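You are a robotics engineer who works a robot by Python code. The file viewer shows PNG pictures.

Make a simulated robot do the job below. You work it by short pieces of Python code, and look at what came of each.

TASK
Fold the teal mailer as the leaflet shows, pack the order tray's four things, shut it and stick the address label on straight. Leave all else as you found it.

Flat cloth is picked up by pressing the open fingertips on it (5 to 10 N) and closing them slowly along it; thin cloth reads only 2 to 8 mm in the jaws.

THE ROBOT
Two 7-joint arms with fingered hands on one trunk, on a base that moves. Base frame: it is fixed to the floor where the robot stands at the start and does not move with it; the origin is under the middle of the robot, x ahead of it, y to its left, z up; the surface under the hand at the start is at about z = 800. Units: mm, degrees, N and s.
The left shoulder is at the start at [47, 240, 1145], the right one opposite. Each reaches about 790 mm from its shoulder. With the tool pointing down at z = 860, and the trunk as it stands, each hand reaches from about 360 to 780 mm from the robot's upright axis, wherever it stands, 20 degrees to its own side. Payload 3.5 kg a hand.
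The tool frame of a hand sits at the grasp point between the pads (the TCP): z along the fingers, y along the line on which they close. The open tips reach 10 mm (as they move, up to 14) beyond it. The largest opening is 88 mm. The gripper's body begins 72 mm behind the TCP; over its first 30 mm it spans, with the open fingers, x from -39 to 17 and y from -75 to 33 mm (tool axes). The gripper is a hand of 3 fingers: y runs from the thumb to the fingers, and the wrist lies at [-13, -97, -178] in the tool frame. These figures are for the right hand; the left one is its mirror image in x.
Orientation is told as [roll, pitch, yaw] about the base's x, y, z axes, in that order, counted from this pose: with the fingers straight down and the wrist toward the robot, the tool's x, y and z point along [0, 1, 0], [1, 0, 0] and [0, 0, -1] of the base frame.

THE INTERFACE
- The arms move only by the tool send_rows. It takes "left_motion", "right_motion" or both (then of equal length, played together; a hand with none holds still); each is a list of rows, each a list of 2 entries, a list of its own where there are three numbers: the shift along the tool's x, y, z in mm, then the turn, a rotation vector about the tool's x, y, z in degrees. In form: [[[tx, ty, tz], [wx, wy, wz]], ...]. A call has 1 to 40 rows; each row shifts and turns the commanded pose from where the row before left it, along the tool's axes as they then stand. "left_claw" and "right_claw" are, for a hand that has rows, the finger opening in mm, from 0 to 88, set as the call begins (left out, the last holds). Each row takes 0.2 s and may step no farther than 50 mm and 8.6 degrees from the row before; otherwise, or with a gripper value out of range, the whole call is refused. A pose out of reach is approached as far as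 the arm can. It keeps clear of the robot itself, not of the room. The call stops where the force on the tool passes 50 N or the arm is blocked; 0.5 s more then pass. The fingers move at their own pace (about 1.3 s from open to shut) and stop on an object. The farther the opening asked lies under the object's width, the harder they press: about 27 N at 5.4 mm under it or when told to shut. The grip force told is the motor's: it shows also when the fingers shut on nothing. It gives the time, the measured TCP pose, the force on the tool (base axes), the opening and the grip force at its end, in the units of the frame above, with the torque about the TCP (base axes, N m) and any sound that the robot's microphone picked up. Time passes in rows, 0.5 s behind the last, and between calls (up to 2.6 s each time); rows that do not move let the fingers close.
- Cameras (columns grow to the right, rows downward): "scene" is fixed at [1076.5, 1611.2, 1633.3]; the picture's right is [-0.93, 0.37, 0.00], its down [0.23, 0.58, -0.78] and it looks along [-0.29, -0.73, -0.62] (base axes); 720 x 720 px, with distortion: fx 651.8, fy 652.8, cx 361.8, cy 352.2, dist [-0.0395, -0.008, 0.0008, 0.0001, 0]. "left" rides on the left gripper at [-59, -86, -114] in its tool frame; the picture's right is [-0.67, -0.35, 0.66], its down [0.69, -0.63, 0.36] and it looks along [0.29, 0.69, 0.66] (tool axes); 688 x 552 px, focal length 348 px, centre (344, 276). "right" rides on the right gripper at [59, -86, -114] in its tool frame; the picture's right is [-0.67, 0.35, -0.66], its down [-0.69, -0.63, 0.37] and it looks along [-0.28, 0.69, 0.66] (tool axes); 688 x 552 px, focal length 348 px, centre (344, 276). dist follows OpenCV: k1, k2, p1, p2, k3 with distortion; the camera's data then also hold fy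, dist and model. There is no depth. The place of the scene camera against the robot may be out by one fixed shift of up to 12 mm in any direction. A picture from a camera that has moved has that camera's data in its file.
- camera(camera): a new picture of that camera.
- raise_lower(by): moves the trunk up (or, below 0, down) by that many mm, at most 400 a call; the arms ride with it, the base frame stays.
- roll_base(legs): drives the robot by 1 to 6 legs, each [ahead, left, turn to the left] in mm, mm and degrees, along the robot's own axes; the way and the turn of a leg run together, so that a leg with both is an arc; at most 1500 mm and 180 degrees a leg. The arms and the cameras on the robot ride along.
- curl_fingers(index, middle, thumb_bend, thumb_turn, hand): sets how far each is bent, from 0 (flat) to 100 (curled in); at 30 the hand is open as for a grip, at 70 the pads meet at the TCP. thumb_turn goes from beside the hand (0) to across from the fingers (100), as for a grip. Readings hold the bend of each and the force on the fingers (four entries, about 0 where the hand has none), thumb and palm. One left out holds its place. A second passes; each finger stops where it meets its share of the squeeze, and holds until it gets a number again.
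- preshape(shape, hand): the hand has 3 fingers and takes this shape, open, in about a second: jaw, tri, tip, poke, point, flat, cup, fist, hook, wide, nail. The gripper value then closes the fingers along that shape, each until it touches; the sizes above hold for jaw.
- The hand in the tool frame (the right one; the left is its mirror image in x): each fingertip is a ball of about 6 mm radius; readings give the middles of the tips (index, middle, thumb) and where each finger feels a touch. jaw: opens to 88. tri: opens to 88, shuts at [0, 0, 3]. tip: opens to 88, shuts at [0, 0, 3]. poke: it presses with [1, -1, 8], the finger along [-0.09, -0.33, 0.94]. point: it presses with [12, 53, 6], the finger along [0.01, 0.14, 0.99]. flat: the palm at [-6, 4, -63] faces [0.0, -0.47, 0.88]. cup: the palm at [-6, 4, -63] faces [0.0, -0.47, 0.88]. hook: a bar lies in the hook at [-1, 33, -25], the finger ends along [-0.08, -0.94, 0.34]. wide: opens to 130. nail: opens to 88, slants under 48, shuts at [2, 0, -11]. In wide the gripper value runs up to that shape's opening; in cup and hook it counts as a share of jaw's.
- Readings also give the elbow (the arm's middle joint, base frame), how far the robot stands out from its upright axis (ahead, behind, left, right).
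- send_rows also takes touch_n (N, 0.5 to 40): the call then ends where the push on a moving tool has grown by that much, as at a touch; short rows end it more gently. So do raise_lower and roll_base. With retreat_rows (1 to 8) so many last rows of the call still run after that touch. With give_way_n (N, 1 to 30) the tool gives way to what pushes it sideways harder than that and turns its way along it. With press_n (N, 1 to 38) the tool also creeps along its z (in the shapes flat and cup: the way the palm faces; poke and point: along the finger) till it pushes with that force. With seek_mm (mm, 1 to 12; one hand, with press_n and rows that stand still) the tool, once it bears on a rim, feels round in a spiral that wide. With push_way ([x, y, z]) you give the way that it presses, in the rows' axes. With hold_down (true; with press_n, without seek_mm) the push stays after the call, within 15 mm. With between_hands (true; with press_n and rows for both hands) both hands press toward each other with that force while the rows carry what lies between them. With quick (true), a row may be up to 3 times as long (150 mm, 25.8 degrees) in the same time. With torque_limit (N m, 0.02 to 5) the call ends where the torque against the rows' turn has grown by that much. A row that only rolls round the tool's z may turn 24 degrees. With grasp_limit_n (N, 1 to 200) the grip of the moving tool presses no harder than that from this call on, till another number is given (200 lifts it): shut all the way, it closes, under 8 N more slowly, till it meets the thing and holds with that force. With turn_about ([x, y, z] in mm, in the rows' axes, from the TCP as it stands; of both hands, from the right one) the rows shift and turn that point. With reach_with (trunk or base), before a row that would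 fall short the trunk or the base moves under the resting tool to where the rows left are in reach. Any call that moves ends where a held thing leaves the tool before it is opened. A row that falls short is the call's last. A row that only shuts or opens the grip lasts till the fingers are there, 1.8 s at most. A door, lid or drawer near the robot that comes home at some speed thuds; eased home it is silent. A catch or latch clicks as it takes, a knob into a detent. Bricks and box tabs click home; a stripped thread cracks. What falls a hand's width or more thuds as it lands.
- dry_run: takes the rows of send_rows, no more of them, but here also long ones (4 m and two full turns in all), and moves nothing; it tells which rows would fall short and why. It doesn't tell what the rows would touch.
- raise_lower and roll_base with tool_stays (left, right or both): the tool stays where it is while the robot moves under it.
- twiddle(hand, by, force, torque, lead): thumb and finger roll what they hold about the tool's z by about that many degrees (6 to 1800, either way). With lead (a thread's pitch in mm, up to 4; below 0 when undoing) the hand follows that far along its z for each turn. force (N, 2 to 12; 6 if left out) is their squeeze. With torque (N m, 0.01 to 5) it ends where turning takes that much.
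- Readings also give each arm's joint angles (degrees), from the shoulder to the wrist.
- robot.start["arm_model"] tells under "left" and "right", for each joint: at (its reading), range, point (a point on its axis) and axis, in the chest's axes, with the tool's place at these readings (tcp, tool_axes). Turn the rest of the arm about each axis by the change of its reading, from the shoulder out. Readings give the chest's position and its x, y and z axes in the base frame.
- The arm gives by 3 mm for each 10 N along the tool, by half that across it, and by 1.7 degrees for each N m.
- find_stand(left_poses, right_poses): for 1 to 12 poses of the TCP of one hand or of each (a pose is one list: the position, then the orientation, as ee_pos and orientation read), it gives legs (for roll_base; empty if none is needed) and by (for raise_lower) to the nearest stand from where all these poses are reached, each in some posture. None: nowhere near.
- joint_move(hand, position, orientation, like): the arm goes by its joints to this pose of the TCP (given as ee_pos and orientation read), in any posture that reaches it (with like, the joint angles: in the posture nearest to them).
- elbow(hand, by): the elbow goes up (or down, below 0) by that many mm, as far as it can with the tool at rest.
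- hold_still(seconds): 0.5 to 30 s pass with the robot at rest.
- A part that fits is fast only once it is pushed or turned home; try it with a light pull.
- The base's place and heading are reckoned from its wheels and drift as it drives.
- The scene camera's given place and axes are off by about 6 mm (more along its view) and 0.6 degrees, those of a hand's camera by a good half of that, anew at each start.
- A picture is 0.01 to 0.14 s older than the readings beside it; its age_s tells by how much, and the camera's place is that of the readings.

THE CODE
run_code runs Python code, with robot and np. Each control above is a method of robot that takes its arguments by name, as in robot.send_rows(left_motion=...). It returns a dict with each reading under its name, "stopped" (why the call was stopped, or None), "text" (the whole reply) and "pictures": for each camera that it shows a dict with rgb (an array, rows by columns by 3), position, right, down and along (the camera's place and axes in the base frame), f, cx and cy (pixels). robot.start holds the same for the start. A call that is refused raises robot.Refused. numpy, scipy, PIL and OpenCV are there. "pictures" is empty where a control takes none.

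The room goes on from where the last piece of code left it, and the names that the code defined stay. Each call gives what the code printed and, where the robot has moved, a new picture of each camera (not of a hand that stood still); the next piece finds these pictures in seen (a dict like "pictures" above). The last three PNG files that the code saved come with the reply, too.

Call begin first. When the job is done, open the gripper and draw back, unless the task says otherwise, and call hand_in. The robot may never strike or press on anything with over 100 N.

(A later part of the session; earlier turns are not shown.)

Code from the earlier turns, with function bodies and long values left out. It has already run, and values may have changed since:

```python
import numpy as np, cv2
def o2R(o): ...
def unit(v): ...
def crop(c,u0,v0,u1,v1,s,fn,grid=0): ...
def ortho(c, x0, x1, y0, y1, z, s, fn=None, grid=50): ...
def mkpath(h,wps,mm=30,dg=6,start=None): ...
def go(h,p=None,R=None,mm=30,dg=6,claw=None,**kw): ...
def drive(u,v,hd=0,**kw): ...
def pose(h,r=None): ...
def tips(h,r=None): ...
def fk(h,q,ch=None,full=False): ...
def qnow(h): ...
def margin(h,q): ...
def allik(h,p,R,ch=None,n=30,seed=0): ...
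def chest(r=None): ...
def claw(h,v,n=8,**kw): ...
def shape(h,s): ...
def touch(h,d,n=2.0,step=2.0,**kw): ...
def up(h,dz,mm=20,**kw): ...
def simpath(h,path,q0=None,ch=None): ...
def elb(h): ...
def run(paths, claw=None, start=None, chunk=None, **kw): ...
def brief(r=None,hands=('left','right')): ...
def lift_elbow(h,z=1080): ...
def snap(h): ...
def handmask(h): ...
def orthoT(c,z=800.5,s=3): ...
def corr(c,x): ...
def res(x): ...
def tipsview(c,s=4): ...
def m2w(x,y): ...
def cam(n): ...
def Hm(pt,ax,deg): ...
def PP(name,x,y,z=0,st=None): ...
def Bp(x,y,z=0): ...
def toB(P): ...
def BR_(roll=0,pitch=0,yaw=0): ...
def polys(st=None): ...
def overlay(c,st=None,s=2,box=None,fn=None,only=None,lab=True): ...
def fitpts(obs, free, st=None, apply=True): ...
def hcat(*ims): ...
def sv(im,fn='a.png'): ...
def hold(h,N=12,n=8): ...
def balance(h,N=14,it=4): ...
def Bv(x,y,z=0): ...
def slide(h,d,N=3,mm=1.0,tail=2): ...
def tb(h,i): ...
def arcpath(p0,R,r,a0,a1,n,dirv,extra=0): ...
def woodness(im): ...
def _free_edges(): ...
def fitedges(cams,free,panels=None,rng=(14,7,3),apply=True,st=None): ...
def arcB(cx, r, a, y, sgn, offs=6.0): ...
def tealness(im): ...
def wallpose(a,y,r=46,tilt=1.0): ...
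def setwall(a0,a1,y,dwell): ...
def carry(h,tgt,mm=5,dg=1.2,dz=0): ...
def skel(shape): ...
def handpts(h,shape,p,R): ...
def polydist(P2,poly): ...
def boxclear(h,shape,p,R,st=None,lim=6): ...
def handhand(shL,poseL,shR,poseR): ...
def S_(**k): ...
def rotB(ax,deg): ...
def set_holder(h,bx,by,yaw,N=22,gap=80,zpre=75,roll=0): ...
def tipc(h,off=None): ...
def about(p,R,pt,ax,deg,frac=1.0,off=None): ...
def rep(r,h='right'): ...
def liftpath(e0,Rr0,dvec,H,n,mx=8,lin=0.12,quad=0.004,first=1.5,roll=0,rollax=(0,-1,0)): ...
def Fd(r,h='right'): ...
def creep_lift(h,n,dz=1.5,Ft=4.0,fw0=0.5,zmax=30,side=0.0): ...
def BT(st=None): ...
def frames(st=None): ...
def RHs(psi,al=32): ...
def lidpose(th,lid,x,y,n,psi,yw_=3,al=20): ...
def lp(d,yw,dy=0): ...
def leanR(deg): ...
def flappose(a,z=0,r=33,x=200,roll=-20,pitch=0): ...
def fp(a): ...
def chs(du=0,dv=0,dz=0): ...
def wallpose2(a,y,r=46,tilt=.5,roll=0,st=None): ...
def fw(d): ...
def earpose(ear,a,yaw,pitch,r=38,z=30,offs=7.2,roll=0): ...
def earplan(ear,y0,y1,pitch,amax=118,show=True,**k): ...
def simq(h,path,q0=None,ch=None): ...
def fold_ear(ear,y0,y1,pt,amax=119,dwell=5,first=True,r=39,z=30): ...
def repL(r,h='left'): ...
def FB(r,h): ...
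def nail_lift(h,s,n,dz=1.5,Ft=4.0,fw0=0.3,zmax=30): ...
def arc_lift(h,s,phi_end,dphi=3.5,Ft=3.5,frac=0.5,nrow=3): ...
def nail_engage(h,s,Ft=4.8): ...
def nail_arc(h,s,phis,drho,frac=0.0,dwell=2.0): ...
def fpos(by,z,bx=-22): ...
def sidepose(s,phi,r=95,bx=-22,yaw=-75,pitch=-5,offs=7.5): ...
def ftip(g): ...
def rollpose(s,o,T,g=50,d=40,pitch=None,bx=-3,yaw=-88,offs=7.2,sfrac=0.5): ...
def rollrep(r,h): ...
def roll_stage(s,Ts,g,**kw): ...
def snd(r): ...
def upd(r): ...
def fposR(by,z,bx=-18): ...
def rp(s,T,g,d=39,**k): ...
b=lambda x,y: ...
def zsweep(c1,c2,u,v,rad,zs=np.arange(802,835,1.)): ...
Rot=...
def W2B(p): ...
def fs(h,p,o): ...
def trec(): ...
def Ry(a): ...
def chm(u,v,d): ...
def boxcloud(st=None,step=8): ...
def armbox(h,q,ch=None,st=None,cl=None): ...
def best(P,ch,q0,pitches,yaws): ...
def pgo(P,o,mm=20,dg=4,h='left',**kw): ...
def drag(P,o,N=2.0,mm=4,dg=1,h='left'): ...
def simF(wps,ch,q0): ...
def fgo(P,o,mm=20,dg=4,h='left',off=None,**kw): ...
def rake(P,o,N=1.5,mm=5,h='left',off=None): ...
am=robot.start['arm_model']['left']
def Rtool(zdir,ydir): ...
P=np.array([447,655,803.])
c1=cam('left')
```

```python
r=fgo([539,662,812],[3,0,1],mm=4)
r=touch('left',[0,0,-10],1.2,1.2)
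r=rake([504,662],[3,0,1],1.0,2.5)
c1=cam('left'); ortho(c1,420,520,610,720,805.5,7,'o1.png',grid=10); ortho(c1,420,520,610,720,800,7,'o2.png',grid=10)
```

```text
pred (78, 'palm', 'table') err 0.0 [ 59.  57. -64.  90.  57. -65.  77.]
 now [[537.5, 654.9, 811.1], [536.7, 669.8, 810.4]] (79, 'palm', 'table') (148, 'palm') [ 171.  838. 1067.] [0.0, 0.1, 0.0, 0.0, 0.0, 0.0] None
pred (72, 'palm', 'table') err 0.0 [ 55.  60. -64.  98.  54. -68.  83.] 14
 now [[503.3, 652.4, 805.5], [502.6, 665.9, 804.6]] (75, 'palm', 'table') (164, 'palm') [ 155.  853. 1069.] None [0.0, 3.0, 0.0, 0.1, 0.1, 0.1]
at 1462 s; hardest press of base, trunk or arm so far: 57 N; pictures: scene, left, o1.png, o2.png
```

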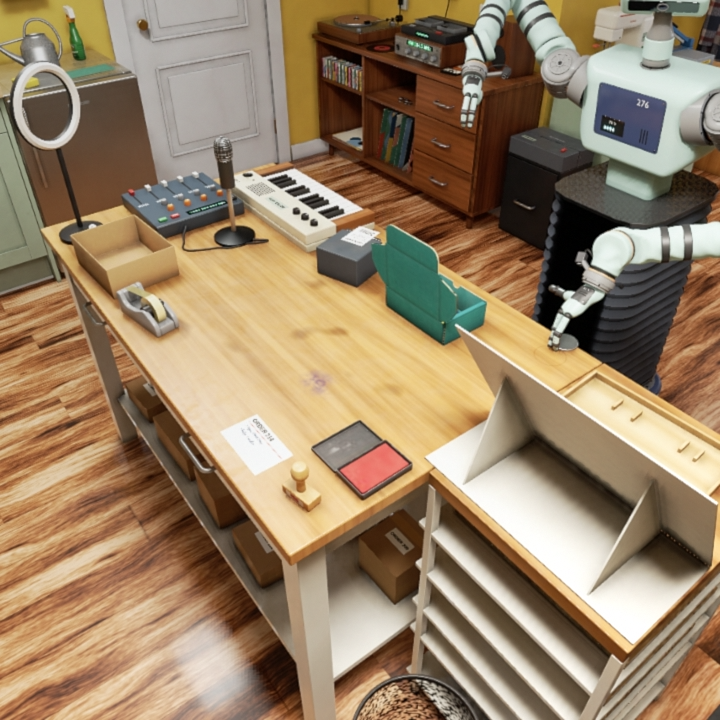

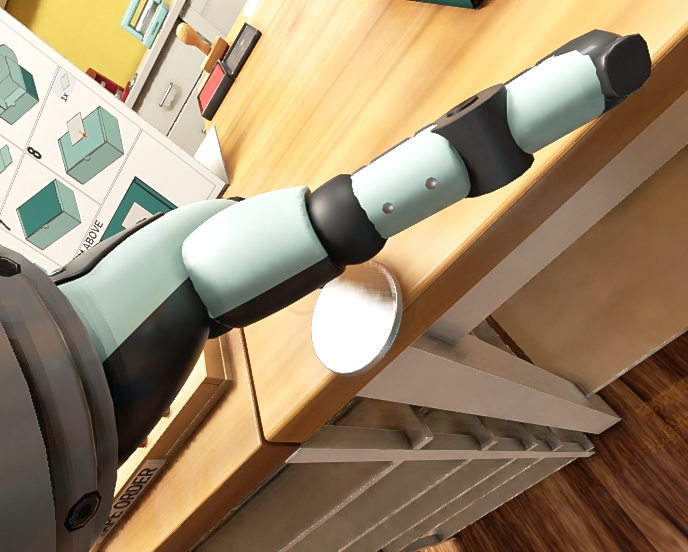

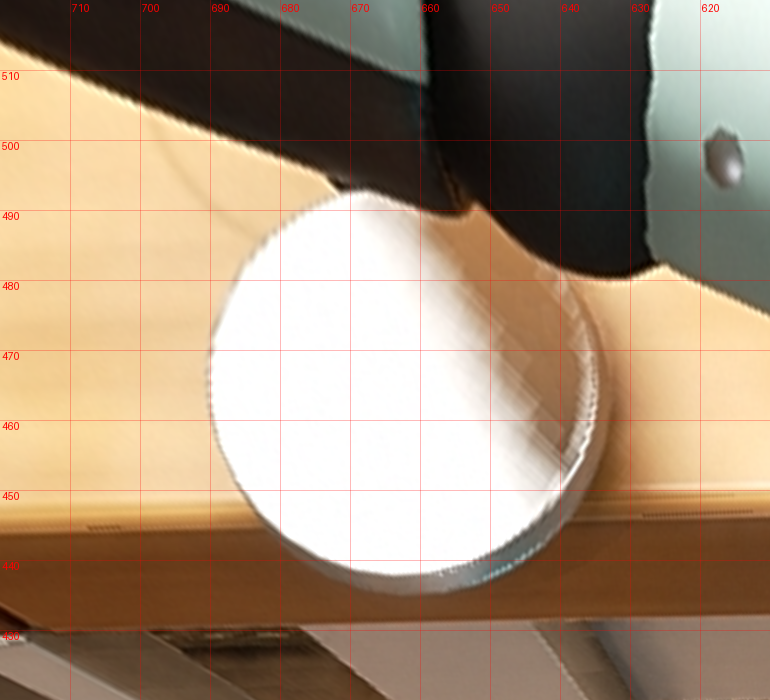

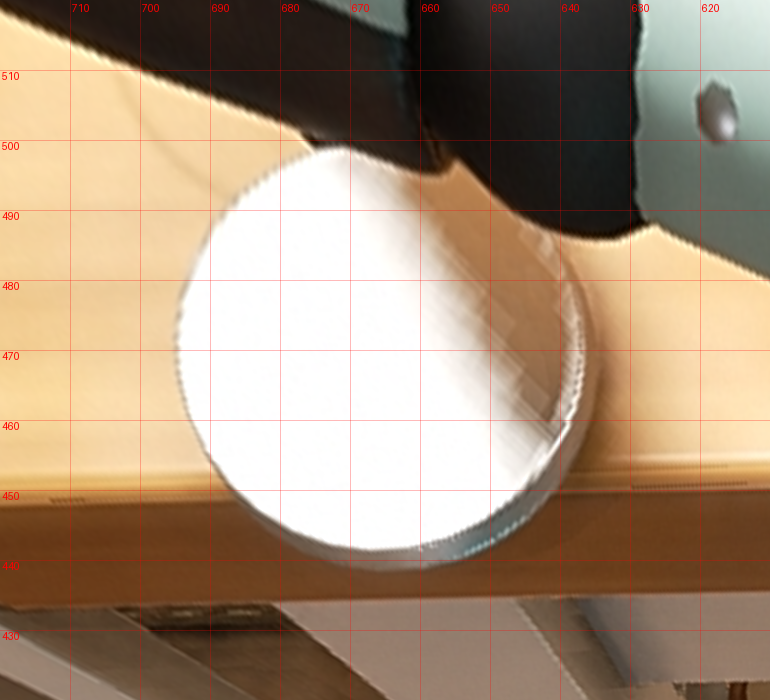

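```python
r=touch('left',[1.5,0,1.0],5,0.5); print(tips('left')[:2].round(1),r['left_finger forces'])
r=touch('left',[-5.5,0,0],3,0.7); print(tips('left')[:2].round(1),r['left_finger forces'])
r=touch('left',[6,0,2],5,1.5); r=up('left',20,mm=5)
c1=cam('left'); ortho(c1,420,520,610,720,805.5,7,'o1.png',grid=10); ortho(c1,420,520,610,720,800,7,'o2.png',grid=10)
```

```text
[[503.8 652.9 807. ]
 [504.4 667.4 806.9]] [0.0, 0.8, 0.0, 0.0, 0.0, 0.0]
[[498.6 653.  806.5]
 [498.6 668.6 806. ]] [0.0, 2.2, 0.1, 0.0, 0.1, 0.0]
at 1468 s; hardest press of base, trunk or arm so far: 57 N; pictures: scene, left, o1.png, o2.png
```

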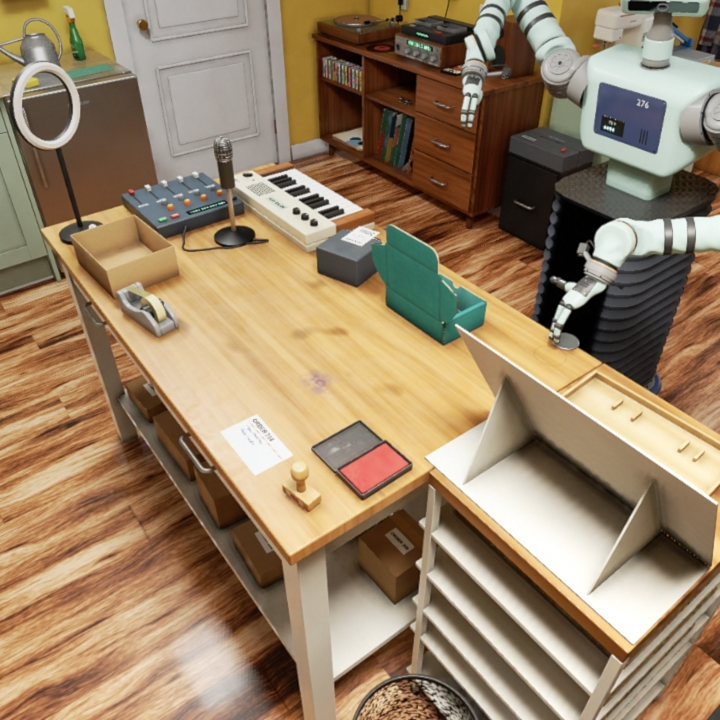

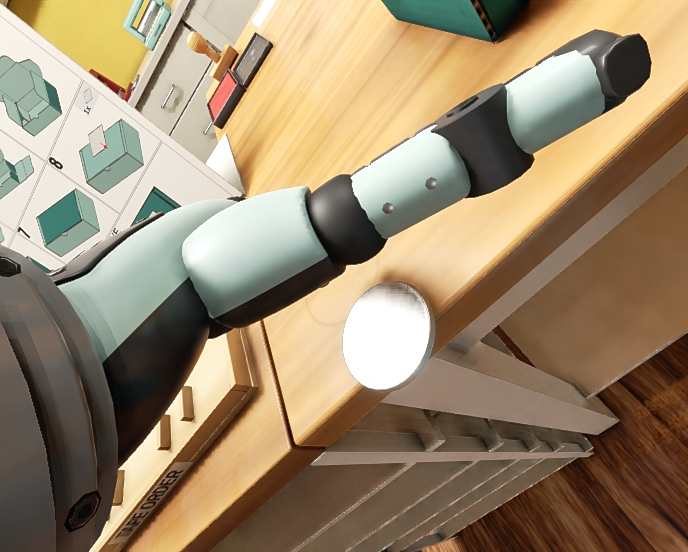

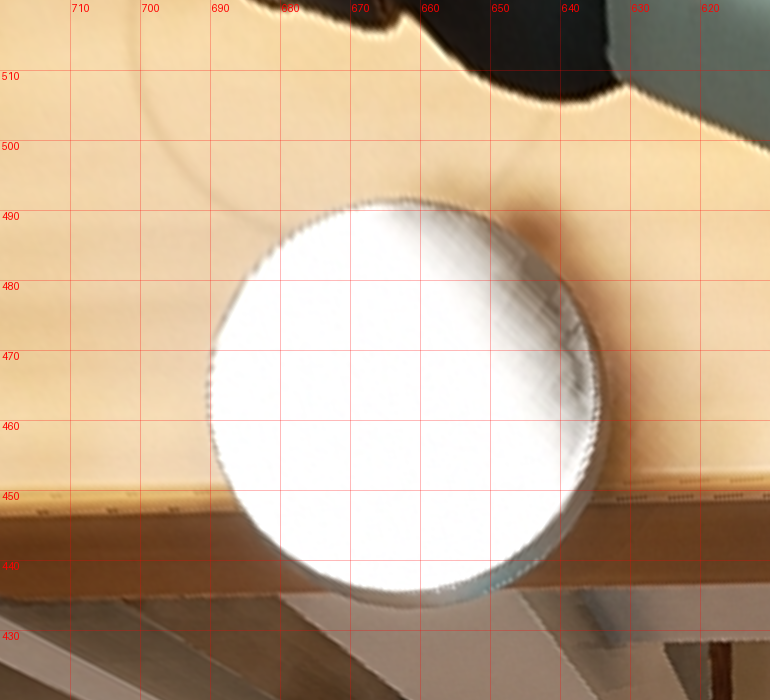

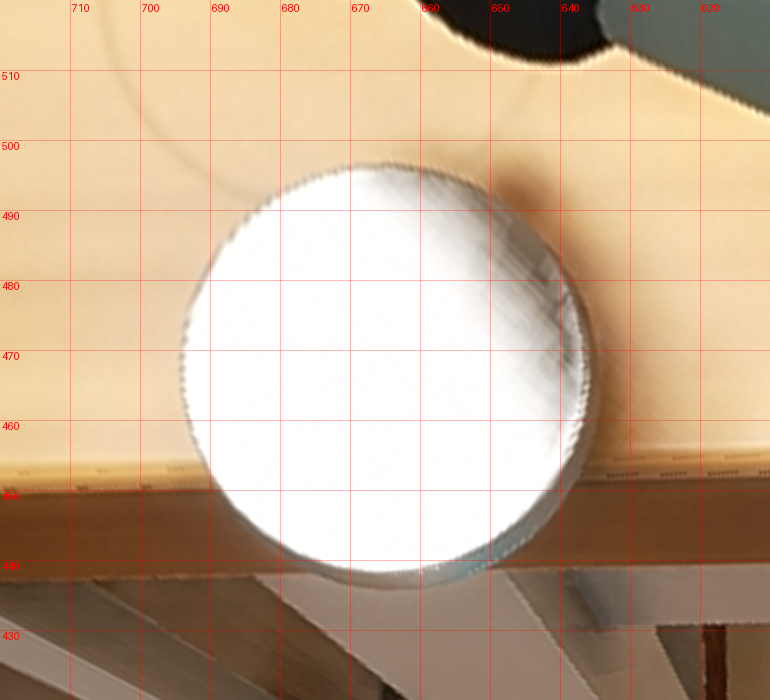

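```python
r=go('left',np.array([400,670,920.]),o2R([0,-15,0]),mm=25)
r=shape('left','jaw'); r=claw('left',30,8,grasp_limit_n=12); print(r['left_fingertips'])
Rup=Rtool([1,0,0],[0,0,-1])
p0,R0=pose('left')
for s in (1,-1):
    ax=unit(np.array([np.cos(np.radians(50)),0,-np.sin(np.radians(50))]))
    Rm=Rot.from_rotvec(ax*np.radians(90*s)).as_matrix()@R0
    Rn=Rot.from_rotvec(ax*np.radians(179*s)).as_matrix()@R0
    path=mkpath('left',[(np.array([380,665,900.]),Rm),(np.array([370,662,880.]),Rn),(np.array([390,662,803.]),Rup),(np.array([443,662,803.]),Rup)],25,6)
    print(s,len(path),simpath('left',path))
```

```text
[[-5.2, 21.2, 2.7], [9.1, 19.6, 2.9], [-0.1, -21.8, 3.0]]
1 39 {'clear': (77, 'palm', 'table'), 'err': 0.2, 'margin': 14, 'elbow_z': 1088, 'q': array([  68.,   60., -103.,  107.,   12.,  -65.,  -45.])}
-1 39 {'clear': (77, 'palm', 'table'), 'err': 66.3, 'margin': 2, 'elbow_z': 857, 'q': array([ 13., -19.,  22., 106.,  19., -63., 170.])}
at 1474 s; hardest press of base, trunk or arm so far: 57 N; pictures: scene, left
```

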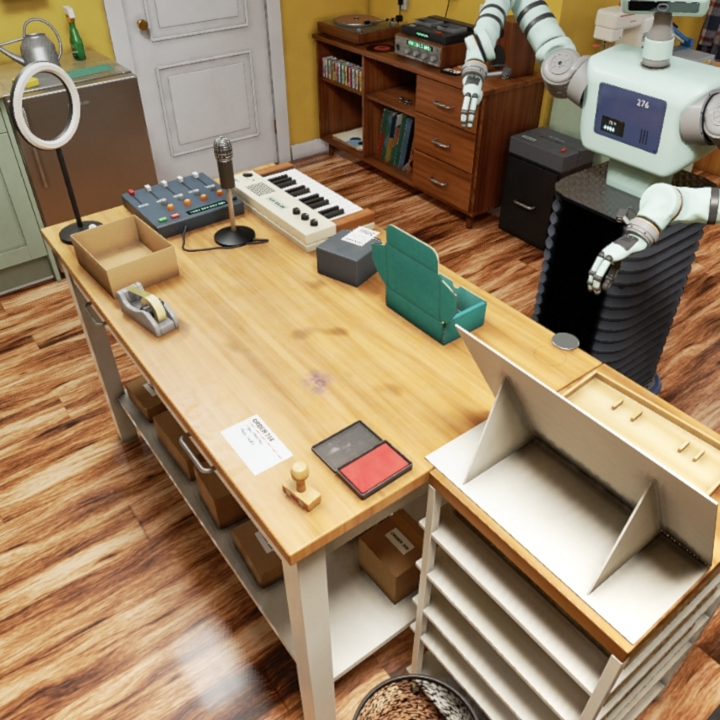

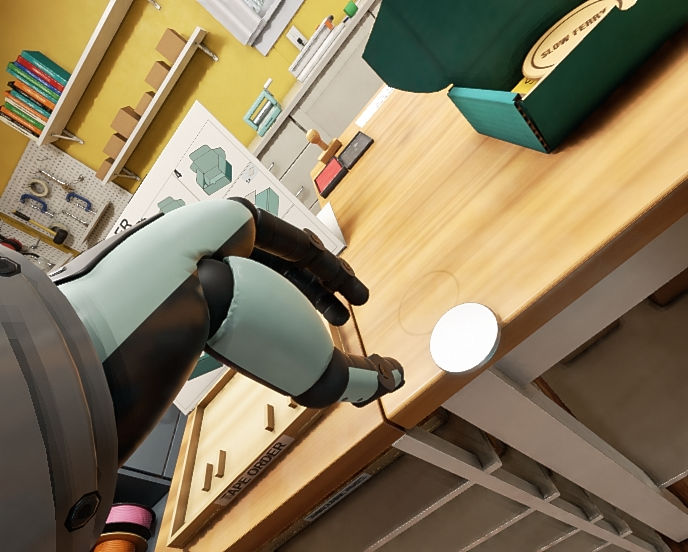

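```python
s=1
Rm=Rot.from_rotvec(ax*np.radians(90*s)).as_matrix()@R0
Rn=Rot.from_rotvec(ax*np.radians(179*s)).as_matrix()@R0
path=mkpath('left',[(np.array([380,665,900.]),Rm),(np.array([370,662,880.]),Rn),(np.array([385,662.5,803.]),Rup),(np.array([405,662.5,803.]),Rup)],25,6)
r=run({'left':path}); brief(r,('left',)); print(qnow('left').round())
c1=cam('left'); ortho(c1,400,520,610,720,805.5,6,'o1.png',grid=10); ortho(c1,400,520,610,720,800,6,'o2.png',grid=10)
```

```text
t=1483.6
 L p=[371.9, 659.9, 803.0] o=[1.3, 75.0, -179.1] F=[-0.4, -0.3, -0.8] gap=28.8 ff=[0.0, 0.1, 0.1, 0.0] tips=[[363.7, 665.0, 783.2], [364.2, 651.5, 783.2], [385.3, 659.5, 819.7]] elb=[ 125.  880. 1082.]
[ 54.  69. -84. 122.  33. -69. -67.]
at 1484 s; hardest press of base, trunk or arm so far: 57 N; pictures: scene, left, o1.png, o2.png
```

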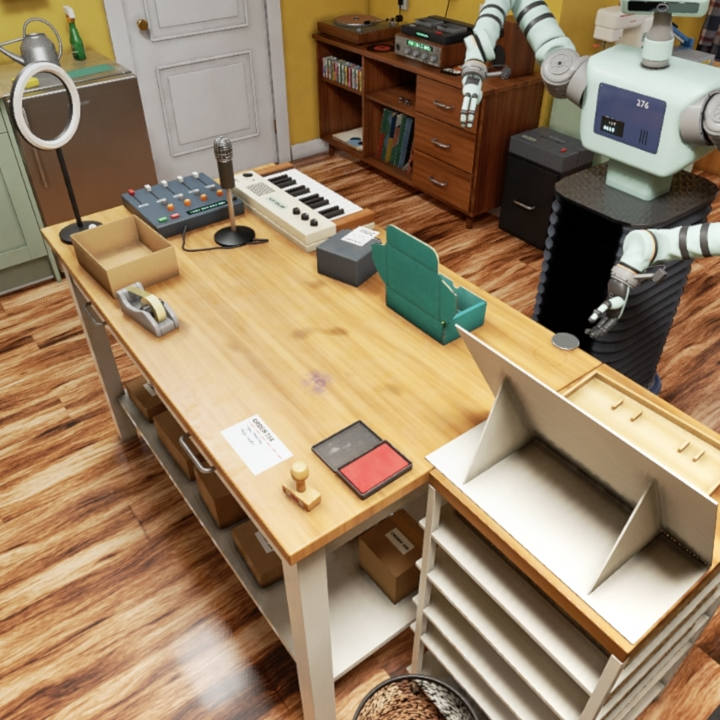

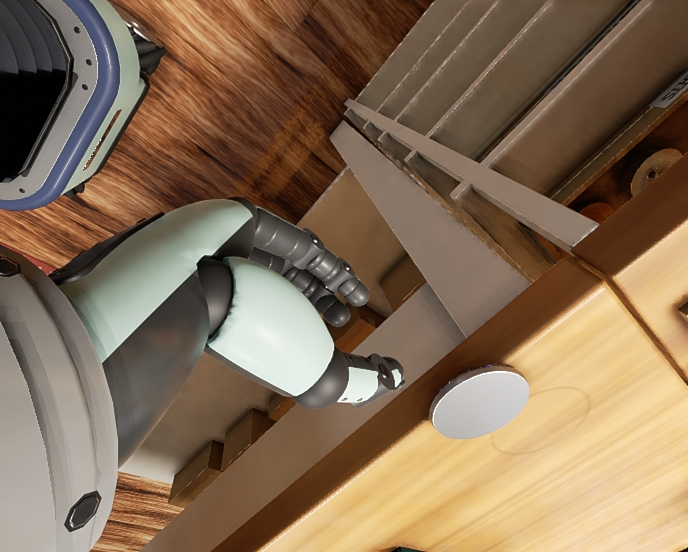

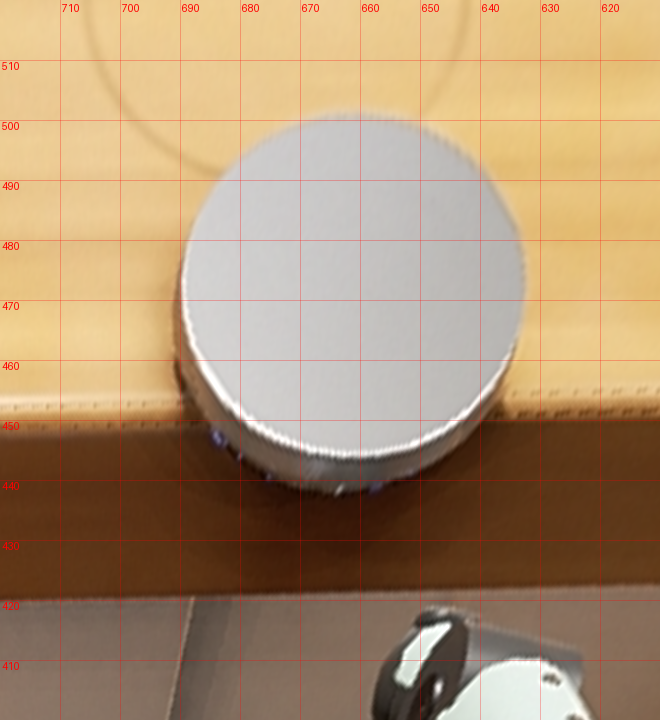

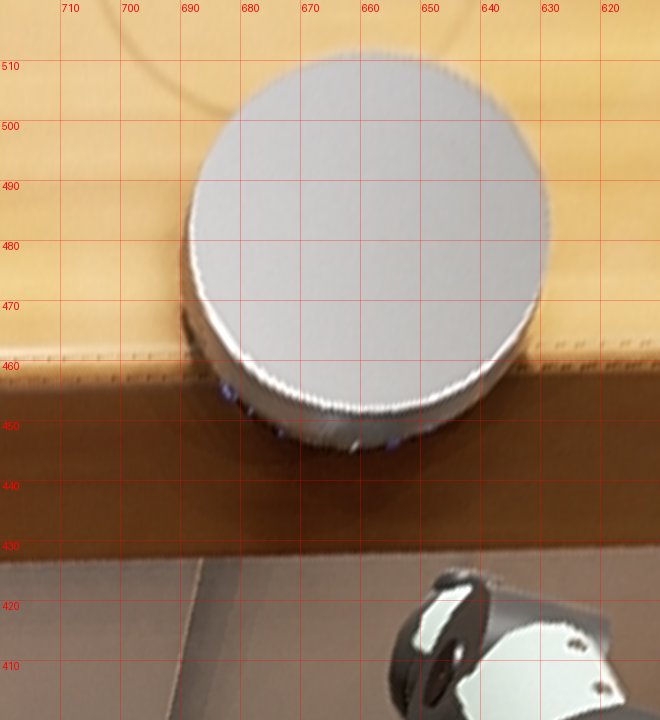

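```python
print(len(path)); print(r['text'][:1500]); print(pose('left')); print(fk('left',qnow('left'),chest())); print(path[-1])
```

```text
37
time: 1483.6
left_ee_pos: [182.0, 735.3, 803.0]
left_orientation: [1.3, 75.0, -163.6]
left_force: [-0.3, -0.4, -0.8]
left_torque: [0.0, 0.03, 0.0]
left_finger_gap: 28.8
left_gripper_force: 0.0
left_shape: jaw
left_bend: [56.0, 57.0, 57.0, 100.0]
left_finger forces: [0.0, 0.1, 0.0, 0.1, 0.1, 0.0]
left_fingertips: [[-5.2, 21.2, 2.7], [8.3, 21.0, 3.3], [0.5, -21.2, 3.3]]
left_joint angles: [53.6, 68.9, -83.6, 121.7, 33.0, -69.1, -67.3]
left_elbow: [-114.9, 881.7, 1081.6]
right_ee_pos: [216.6, 186.8, 1071.8]
right_orientation: [-0.3, -14.8, 50.7]
right_force: [0.3, 0.0, -0.1]
right_torque: [0.02, 0.0, 0.01]
right_finger_gap: 33.8
right_gripper_force: 0.1
right_shape: jaw
right_bend: [54.0, 54.0, 55.0, 100.0]
right_finger forces: [0.0, 0.0, 0.0, 0.0, 0.0, 0.0]
right_fingertips: [[5.3, 22.9, 3.8], [-10.2, 22.8, 2.2], [0.4, -24.4, 2.2]]
right_joint angles: [51.9, 132.3, -48.3, 143.9, 131.0, -16.6, -10.1]
right_elbow: [-66.1, -104.2, 1327.5]
left joints allow a turn about the tool's z of: [200.0, -230.0]
trunk travel left (down, up): [-232.0, 222.0]
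robot x, y, heading: [-210.0, 361.2, 15.3]
stands out: [495.0, 258.0, 552.0, 561.0]
chest position: [-195.5, 360.4, 1155.4]
chest axes: [[0.9556, 0.2621, -0.1344], [-0.2644, 0.9644, 0.0004], [0.1297, 0.0352, 0.9909]]
hardest press of base, trunk or arm so far: 57 N
stops so far: 3
(array([371.88112041, 659.9200878 , 803.        ]), array([[-0.00681641, -0.49998562,  0.86600688],
       [-0.9999256 , -0.00535302, -0.01096104],
       [ 0.01011611, -0.86601716, -0.49991193]]))
(array([372.70290702, 661.67192668, 804.67354696]), array([[-0.0071516 , -0.2570478 ,  0.96633556],
       [-0.9999543 , -0.00199716, -0.00786825],
       [ 0.00390982, -0.96636646, -0.25703486]]))
(array([405. , 662.5, 803. ]), array([[ 0.,  0.,  1.],
       [-1.,  0.,  0.],
       [ 0., -1.,  0.]]))
at 1484 s; hardest press of base, trunk or arm so far: 57 N; pictures: none, as the robot has not moved
```

```python
import types
def gl(co):
    s_=set(co.co_names)
    for k in co.co_consts:
        if isinstance(k,types.CodeType): s_|=gl(k)
    return s_
use={}
for n_,f_ in list(globals().items()):
    if isinstance(f_,types.FunctionType):
        for g_ in gl(f_.__code__):
            if g_ in globals() and not callable(globals()[g_]) and not isinstance(globals()[g_],types.ModuleType): use.setdefault(g_,[]).append(n_)
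for k_,v_ in use.items(): print(k_,v_[:6])
R0=np.array([[0,1,0],[1,0,0],[0,0,-1.]])
print(pose('left'))
```

```text
R0 ['o2R', 'R2o']
T ['R2o', 'ray', 'proj', 'pose', 'interp', 'nsteps']
G ['upd', 'pose', 'brief', 'cam', 'run', 'basepos']
RT ['pose', 'W', 'toW', 'OW', 'cw', 'force']
robot ['brief', 'dry', 'cam', 'run', 'drive', 'jmove']
CAL ['cam', 'tipsview']
CAMT ['lookpose']
T2 ['b']
TH ['basepos', 'W2B', 'fs']
CX ['chest']
AMn ['fk', 'ik', 'margin', 'allik']
r_ ['ik', 'res', 'toB', 'fitedges']
Z ['claw', 'hold', 'balance']
TREES ['clear']
obs ['res']
ids ['res']
CV ['res']
s ['m']
ST ['BT', 'frames', 'BR_', 'fitpts', 'Bv', 'fitedges']
POLY ['polys', '_free_edges', 'boxclear']
x ['fitpts', 'fitedges']
EDG ['fitedges']
IX ['skel']
SK ['skel']
NT ['tipc']
dv ['rep', 'Fd', 'creep_lift']
E0 ['rep']
NE ['liftpath', 'repL', 'nail_lift', 'arc_lift', 'nail_engage', 'nail_arc']
pL ['fw', 'lp']
RL ['fw', 'lp']
IT ['lidpose', 'lp']
ax ['leanR']
pR ['leanR']
RR_ ['leanR']
c0 ['leanR']
PTh ['earpose', 'best', 'pgo']
FTh ['sidepose', 'fpos', 'fposR']
Rf ['fpos', 'fposR']
gap ['roll_stage']
TR ['trec']
cl ['best', 'pgo', 'drag', 'simF', 'fgo', 'rake']
FO ['simF', 'fgo', 'rake']
(array([371.88112041, 659.9200878 , 803.        ]), array([[-0.0062083 , -0.25878712,  0.96591443],
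       [-0.99996349, -0.00406535, -0.00751634],
       [ 0.00587191, -0.96592583, -0.25875243]]))
at 1484 s; hardest press of base, trunk or arm so far: 57 N; pictures: none, as the robot has not moved
```

```python
r=go('left',np.array([405,662.5,803.]),Rup,mm=10,dg=3); brief(r,('left',)); print(qnow('left').round(),pose('left')[1].round(3))
c1=cam('left'); ortho(c1,400,520,610,720,805.5,6,'o1.png',grid=10); ortho(c1,400,520,610,720,800,6,'o2.png',grid=10)
```

```text
t=1485.1
 L p=[404.1, 663.9, 804.9] o=[130.5, 89.9, -49.2] F=[-0.3, 0.2, -1.0] gap=28.8 ff=[0.1, 0.0, 0.0, 0.0] tips=[[406.8, 669.0, 783.7], [407.5, 655.5, 783.9], [407.4, 663.4, 826.1]] elb=[ 115.  873. 1046.]
[ 47.  64. -81. 115.  11. -69. -59.] [[ 0.005  0.001  1.   ]
 [-1.    -0.001  0.005]
 [ 0.001 -1.     0.001]]
at 1485 s; hardest press of base, trunk or arm so far: 57 N; pictures: scene, left, o1.png, o2.png
```

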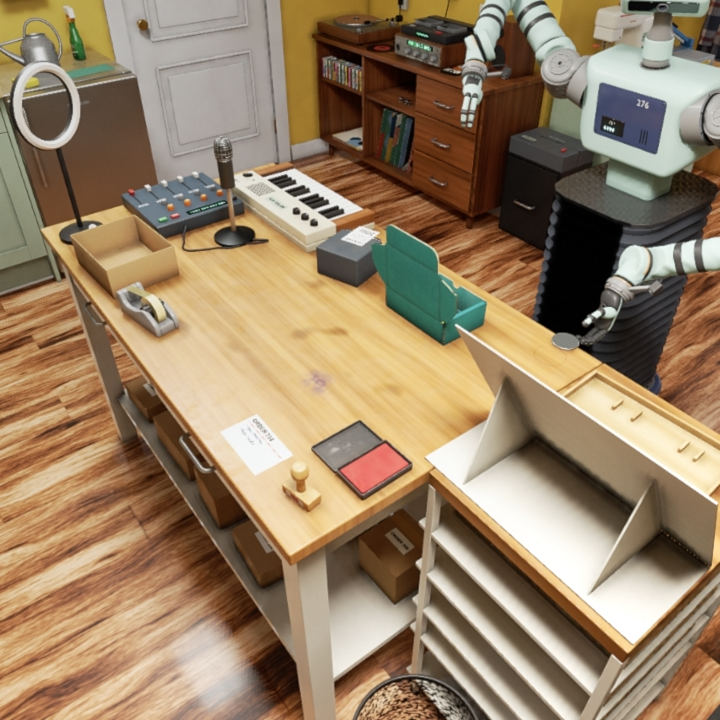

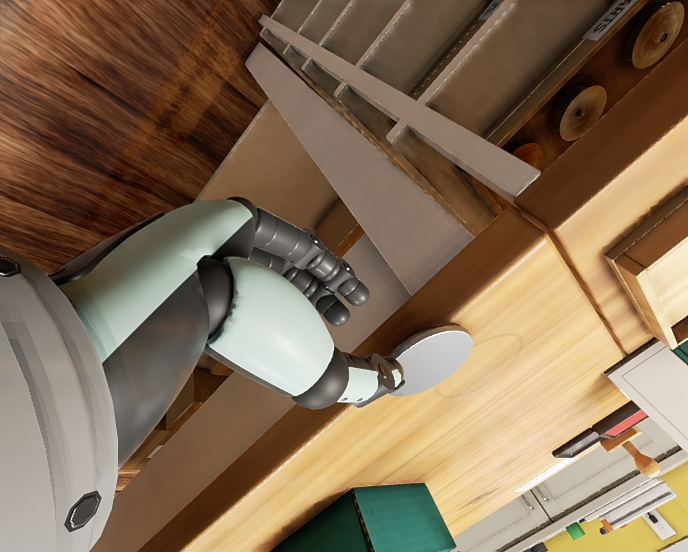

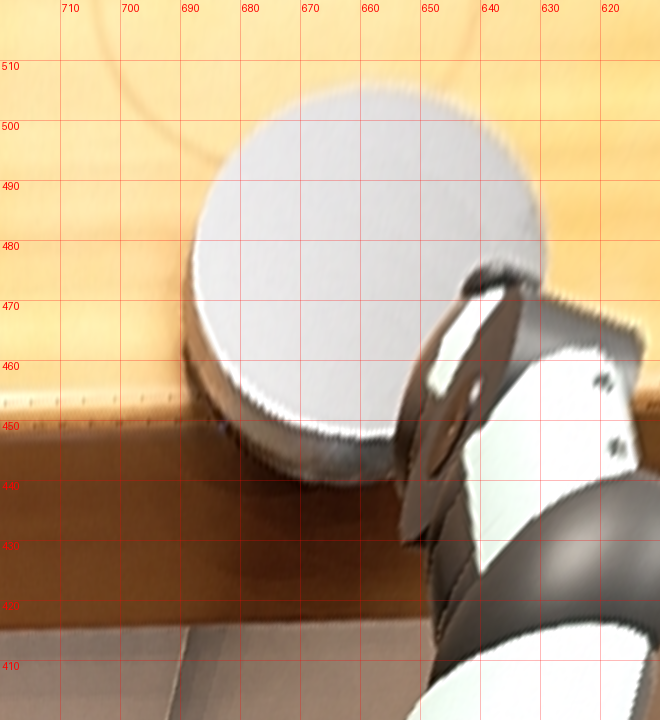

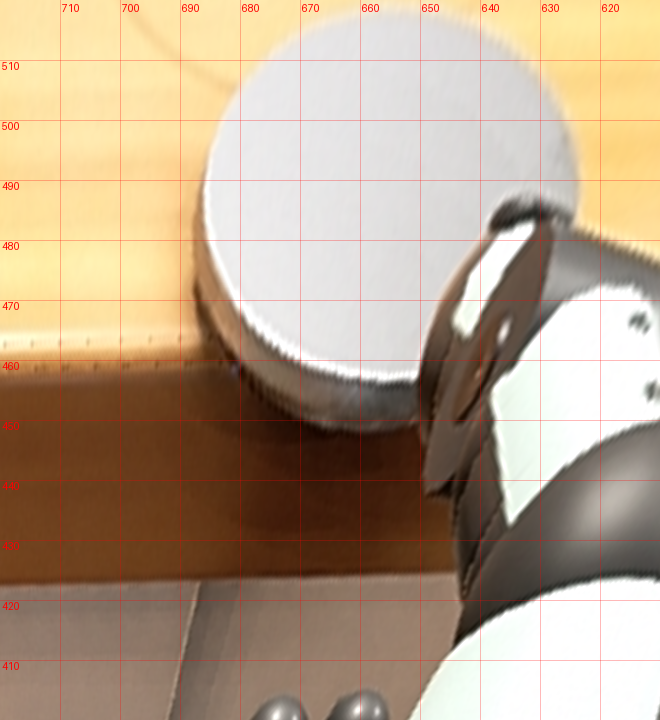

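```python
r=go('left',np.array([432,663.2,807.]),Rup,mm=6,touch_n=2)
r=touch('left',[20,0,0],1.2,1.2); brief(r,('left',))
r=touch('left',[-1.5,0,0],5,1); brief(r,('left',))
c1=cam('left'); crop(c1,280,240,480,440,4,'c1.png')
c=cam('scene'); crop(c,530,300,620,370,8,'c2.png')
```

```text
t=1489.4 STOP stopped in row 11 (left hand): the force on the tool changed by as much as was asked; the comma
 L p=[444.8, 663.6, 804.7] o=[-109.3, 89.7, 70.4] F=[-0.0, -0.5, -0.3] gap=29.2 ff=[0.5, 0.0, 0.0, 0.0] tips=[[447.6, 668.9, 783.5], [448.1, 655.4, 783.7], [447.8, 662.8, 826.4]] elb=[ 142.  860. 1054.]
 left_touch: [[-8.3, 21.8, 9.8], None, None]
t=1489.9
 L p=[442.7, 663.1, 805.9] o=[-114.8, 89.8, 64.9] F=[0.5, 0.5, -0.1] gap=29.3 ff=[0.0, 0.0, 0.0, 0.1] tips=[[445.7, 668.3, 786.3], [446.0, 654.9, 784.9], [445.7, 662.4, 827.6]] elb=[ 140.  862. 1054.]
at 1490 s; hardest press of base, trunk or arm so far: 57 N; pictures: scene, left, c1.png, c2.png
```

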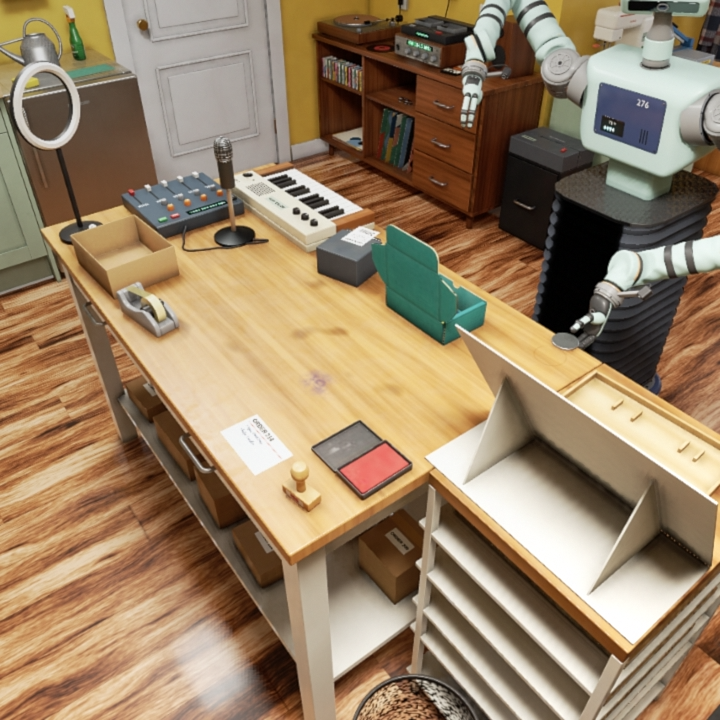

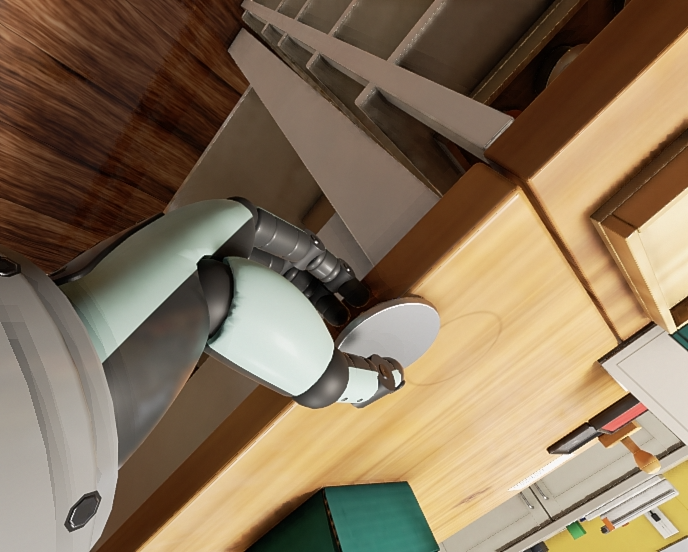

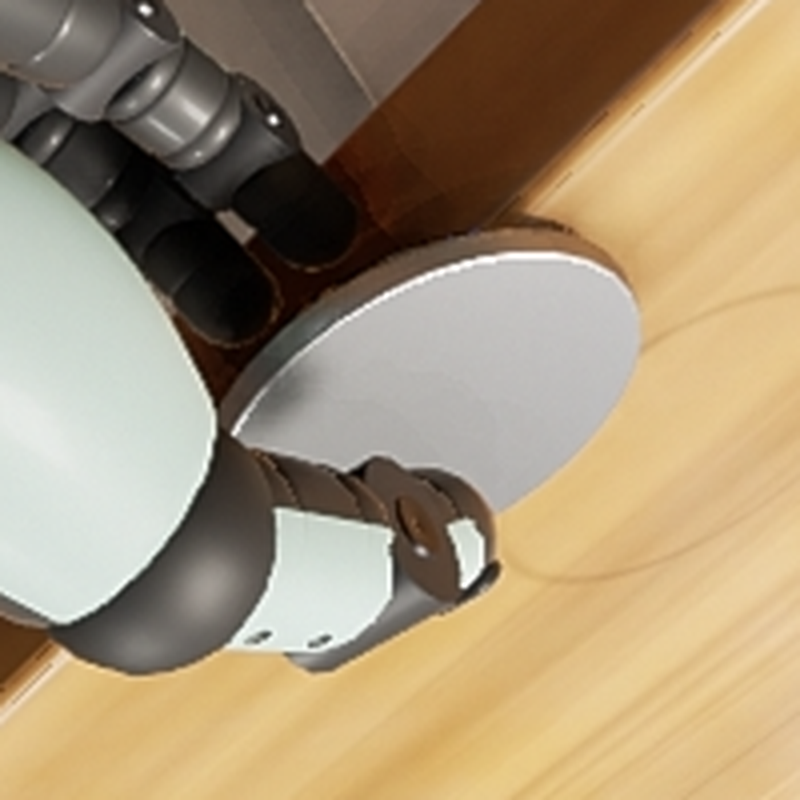

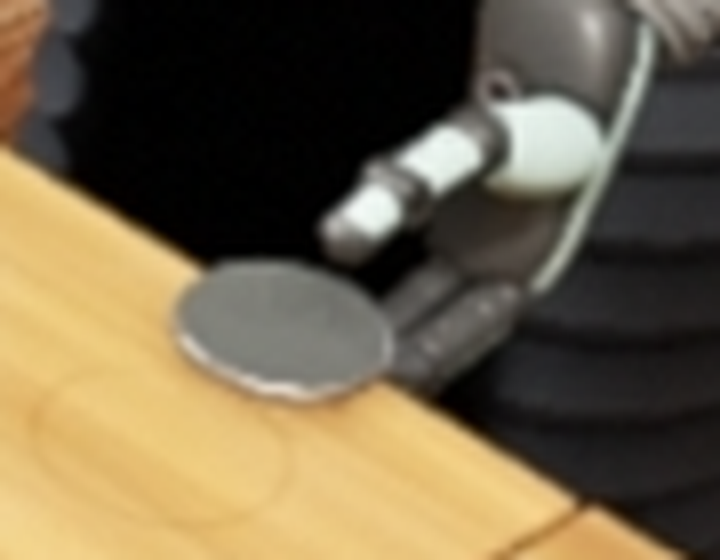

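```python
r=touch('left',[1.3,0,0.8],5,0.7); brief(r,('left',))
r=claw('left',16,6,grasp_limit_n=6); brief(r,('left',))
c1=cam('left'); crop(c1,280,240,480,440,4,'c1.png')
```

```text
t=1491.1
 L p=[444.0, 663.5, 806.5] o=[-105.3, 89.7, 74.4] F=[-1.4, -0.2, 0.0] gap=29.5 ff=[1.6, 0.0, 0.1, 0.0] tips=[[447.5, 668.4, 785.5], [447.2, 655.3, 785.5], [446.9, 662.8, 828.2]] elb=[ 141.  862. 1055.]
 left_touch: [[-7.3, 21.4, 10.4], None, None]
t=1492.9
 L p=[443.8, 663.6, 806.4] o=[-105.1, 89.7, 74.7] F=[-1.7, 1.7, -0.1] gap=14.7 ff=[2.3, 0.0, 0.1, 0.1] tips=[[446.9, 668.6, 791.8], [446.0, 654.9, 792.4], [447.1, 664.1, 821.9]] elb=[ 141.  862. 1055.]
 left_mean force: [-2.28, -0.44, -0.39]
 left_touch: [[-8.3, 14.5, 10.2], None, None]
 right_mean force: [0.01, 0.06, 0.06]
at 1493 s; hardest press of base, trunk or arm so far: 57 N; pictures: scene, left, c1.png
```

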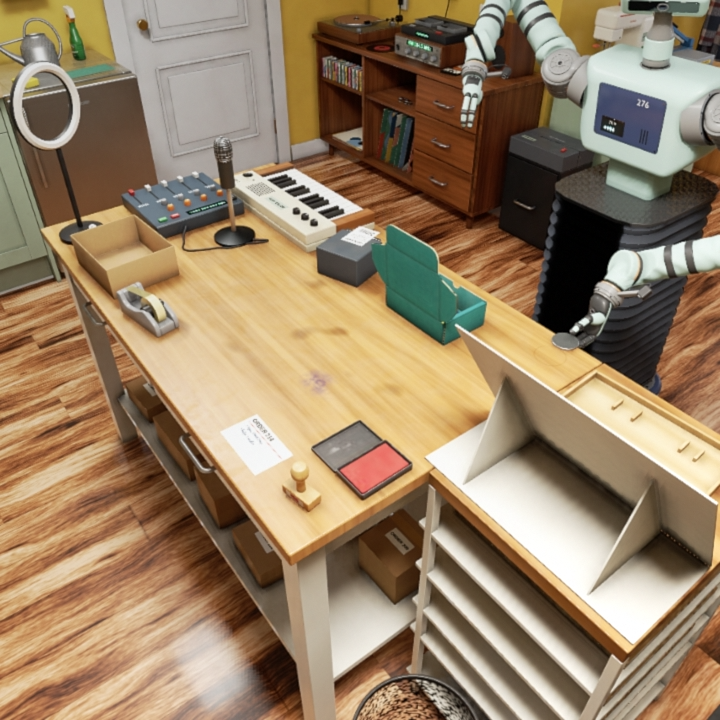

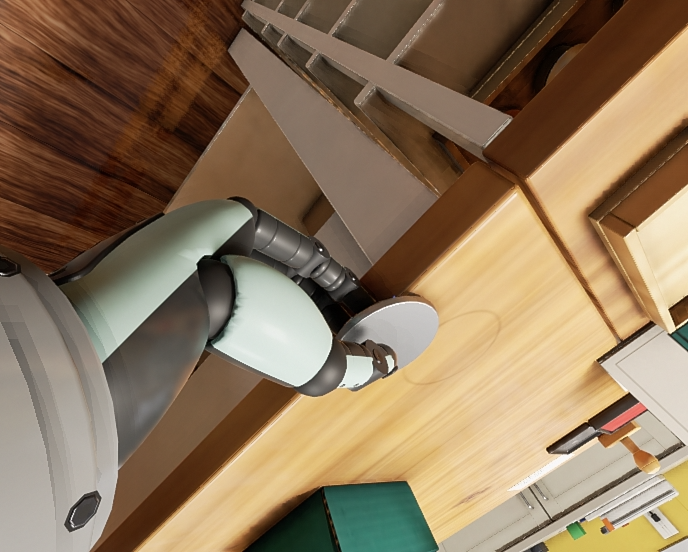

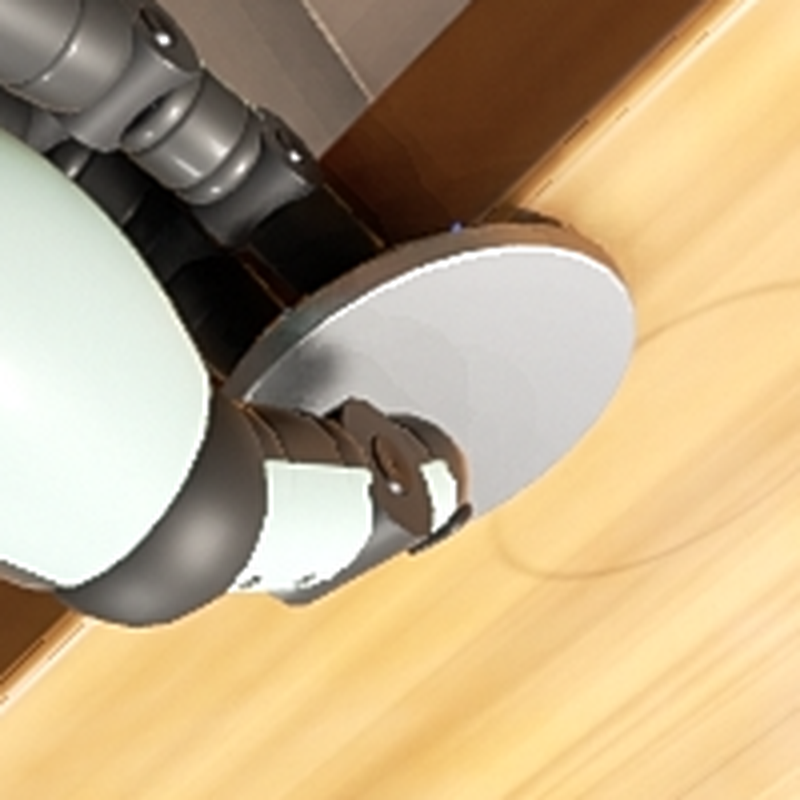

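```python
r=touch('left',[-1.0,0,0.3],8,0.5); brief(r,('left',))
r=claw('left',0,10,grasp_limit_n=8); brief(r,('left',))
c1=cam('left'); crop(c1,280,240,480,440,4,'c1.png')
c=cam('scene'); crop(c,530,300,620,370,8,'c2.png')
```

```text
t=1493.7
 L p=[443.6, 663.1, 807.0] o=[-113.8, 89.6, 65.9] F=[-0.4, 0.1, 0.1] gap=15.2 ff=[0.0, 0.0, 0.0, 0.0] tips=[[446.8, 668.0, 792.4], [445.8, 654.3, 793.0], [446.9, 663.5, 822.5]] elb=[ 142.  862. 1055.]
t=1496.7
 L p=[443.3, 662.9, 807.0] o=[-114.6, 89.7, 65.2] F=[0.6, -0.4, -0.3] gap=1.4 ff=[5.3, 3.3, 8.4, 0.0] tips=[[446.5, 669.4, 798.7], [446.8, 653.4, 799.7], [445.5, 663.4, 813.0]] elb=[ 142.  862. 1055.]
 left_mean force: [0.03, -0.17, 0.06]
 left_touch: [[-6.6, 3.9, 2.6], [9.7, 3.5, 3.1], [0.1, -2.0, 3.7]]
 right_mean force: [0.03, -0.03, 0.01]
at 1497 s; hardest press of base, trunk or arm so far: 57 N; pictures: scene, left, c1.png, c2.png
```

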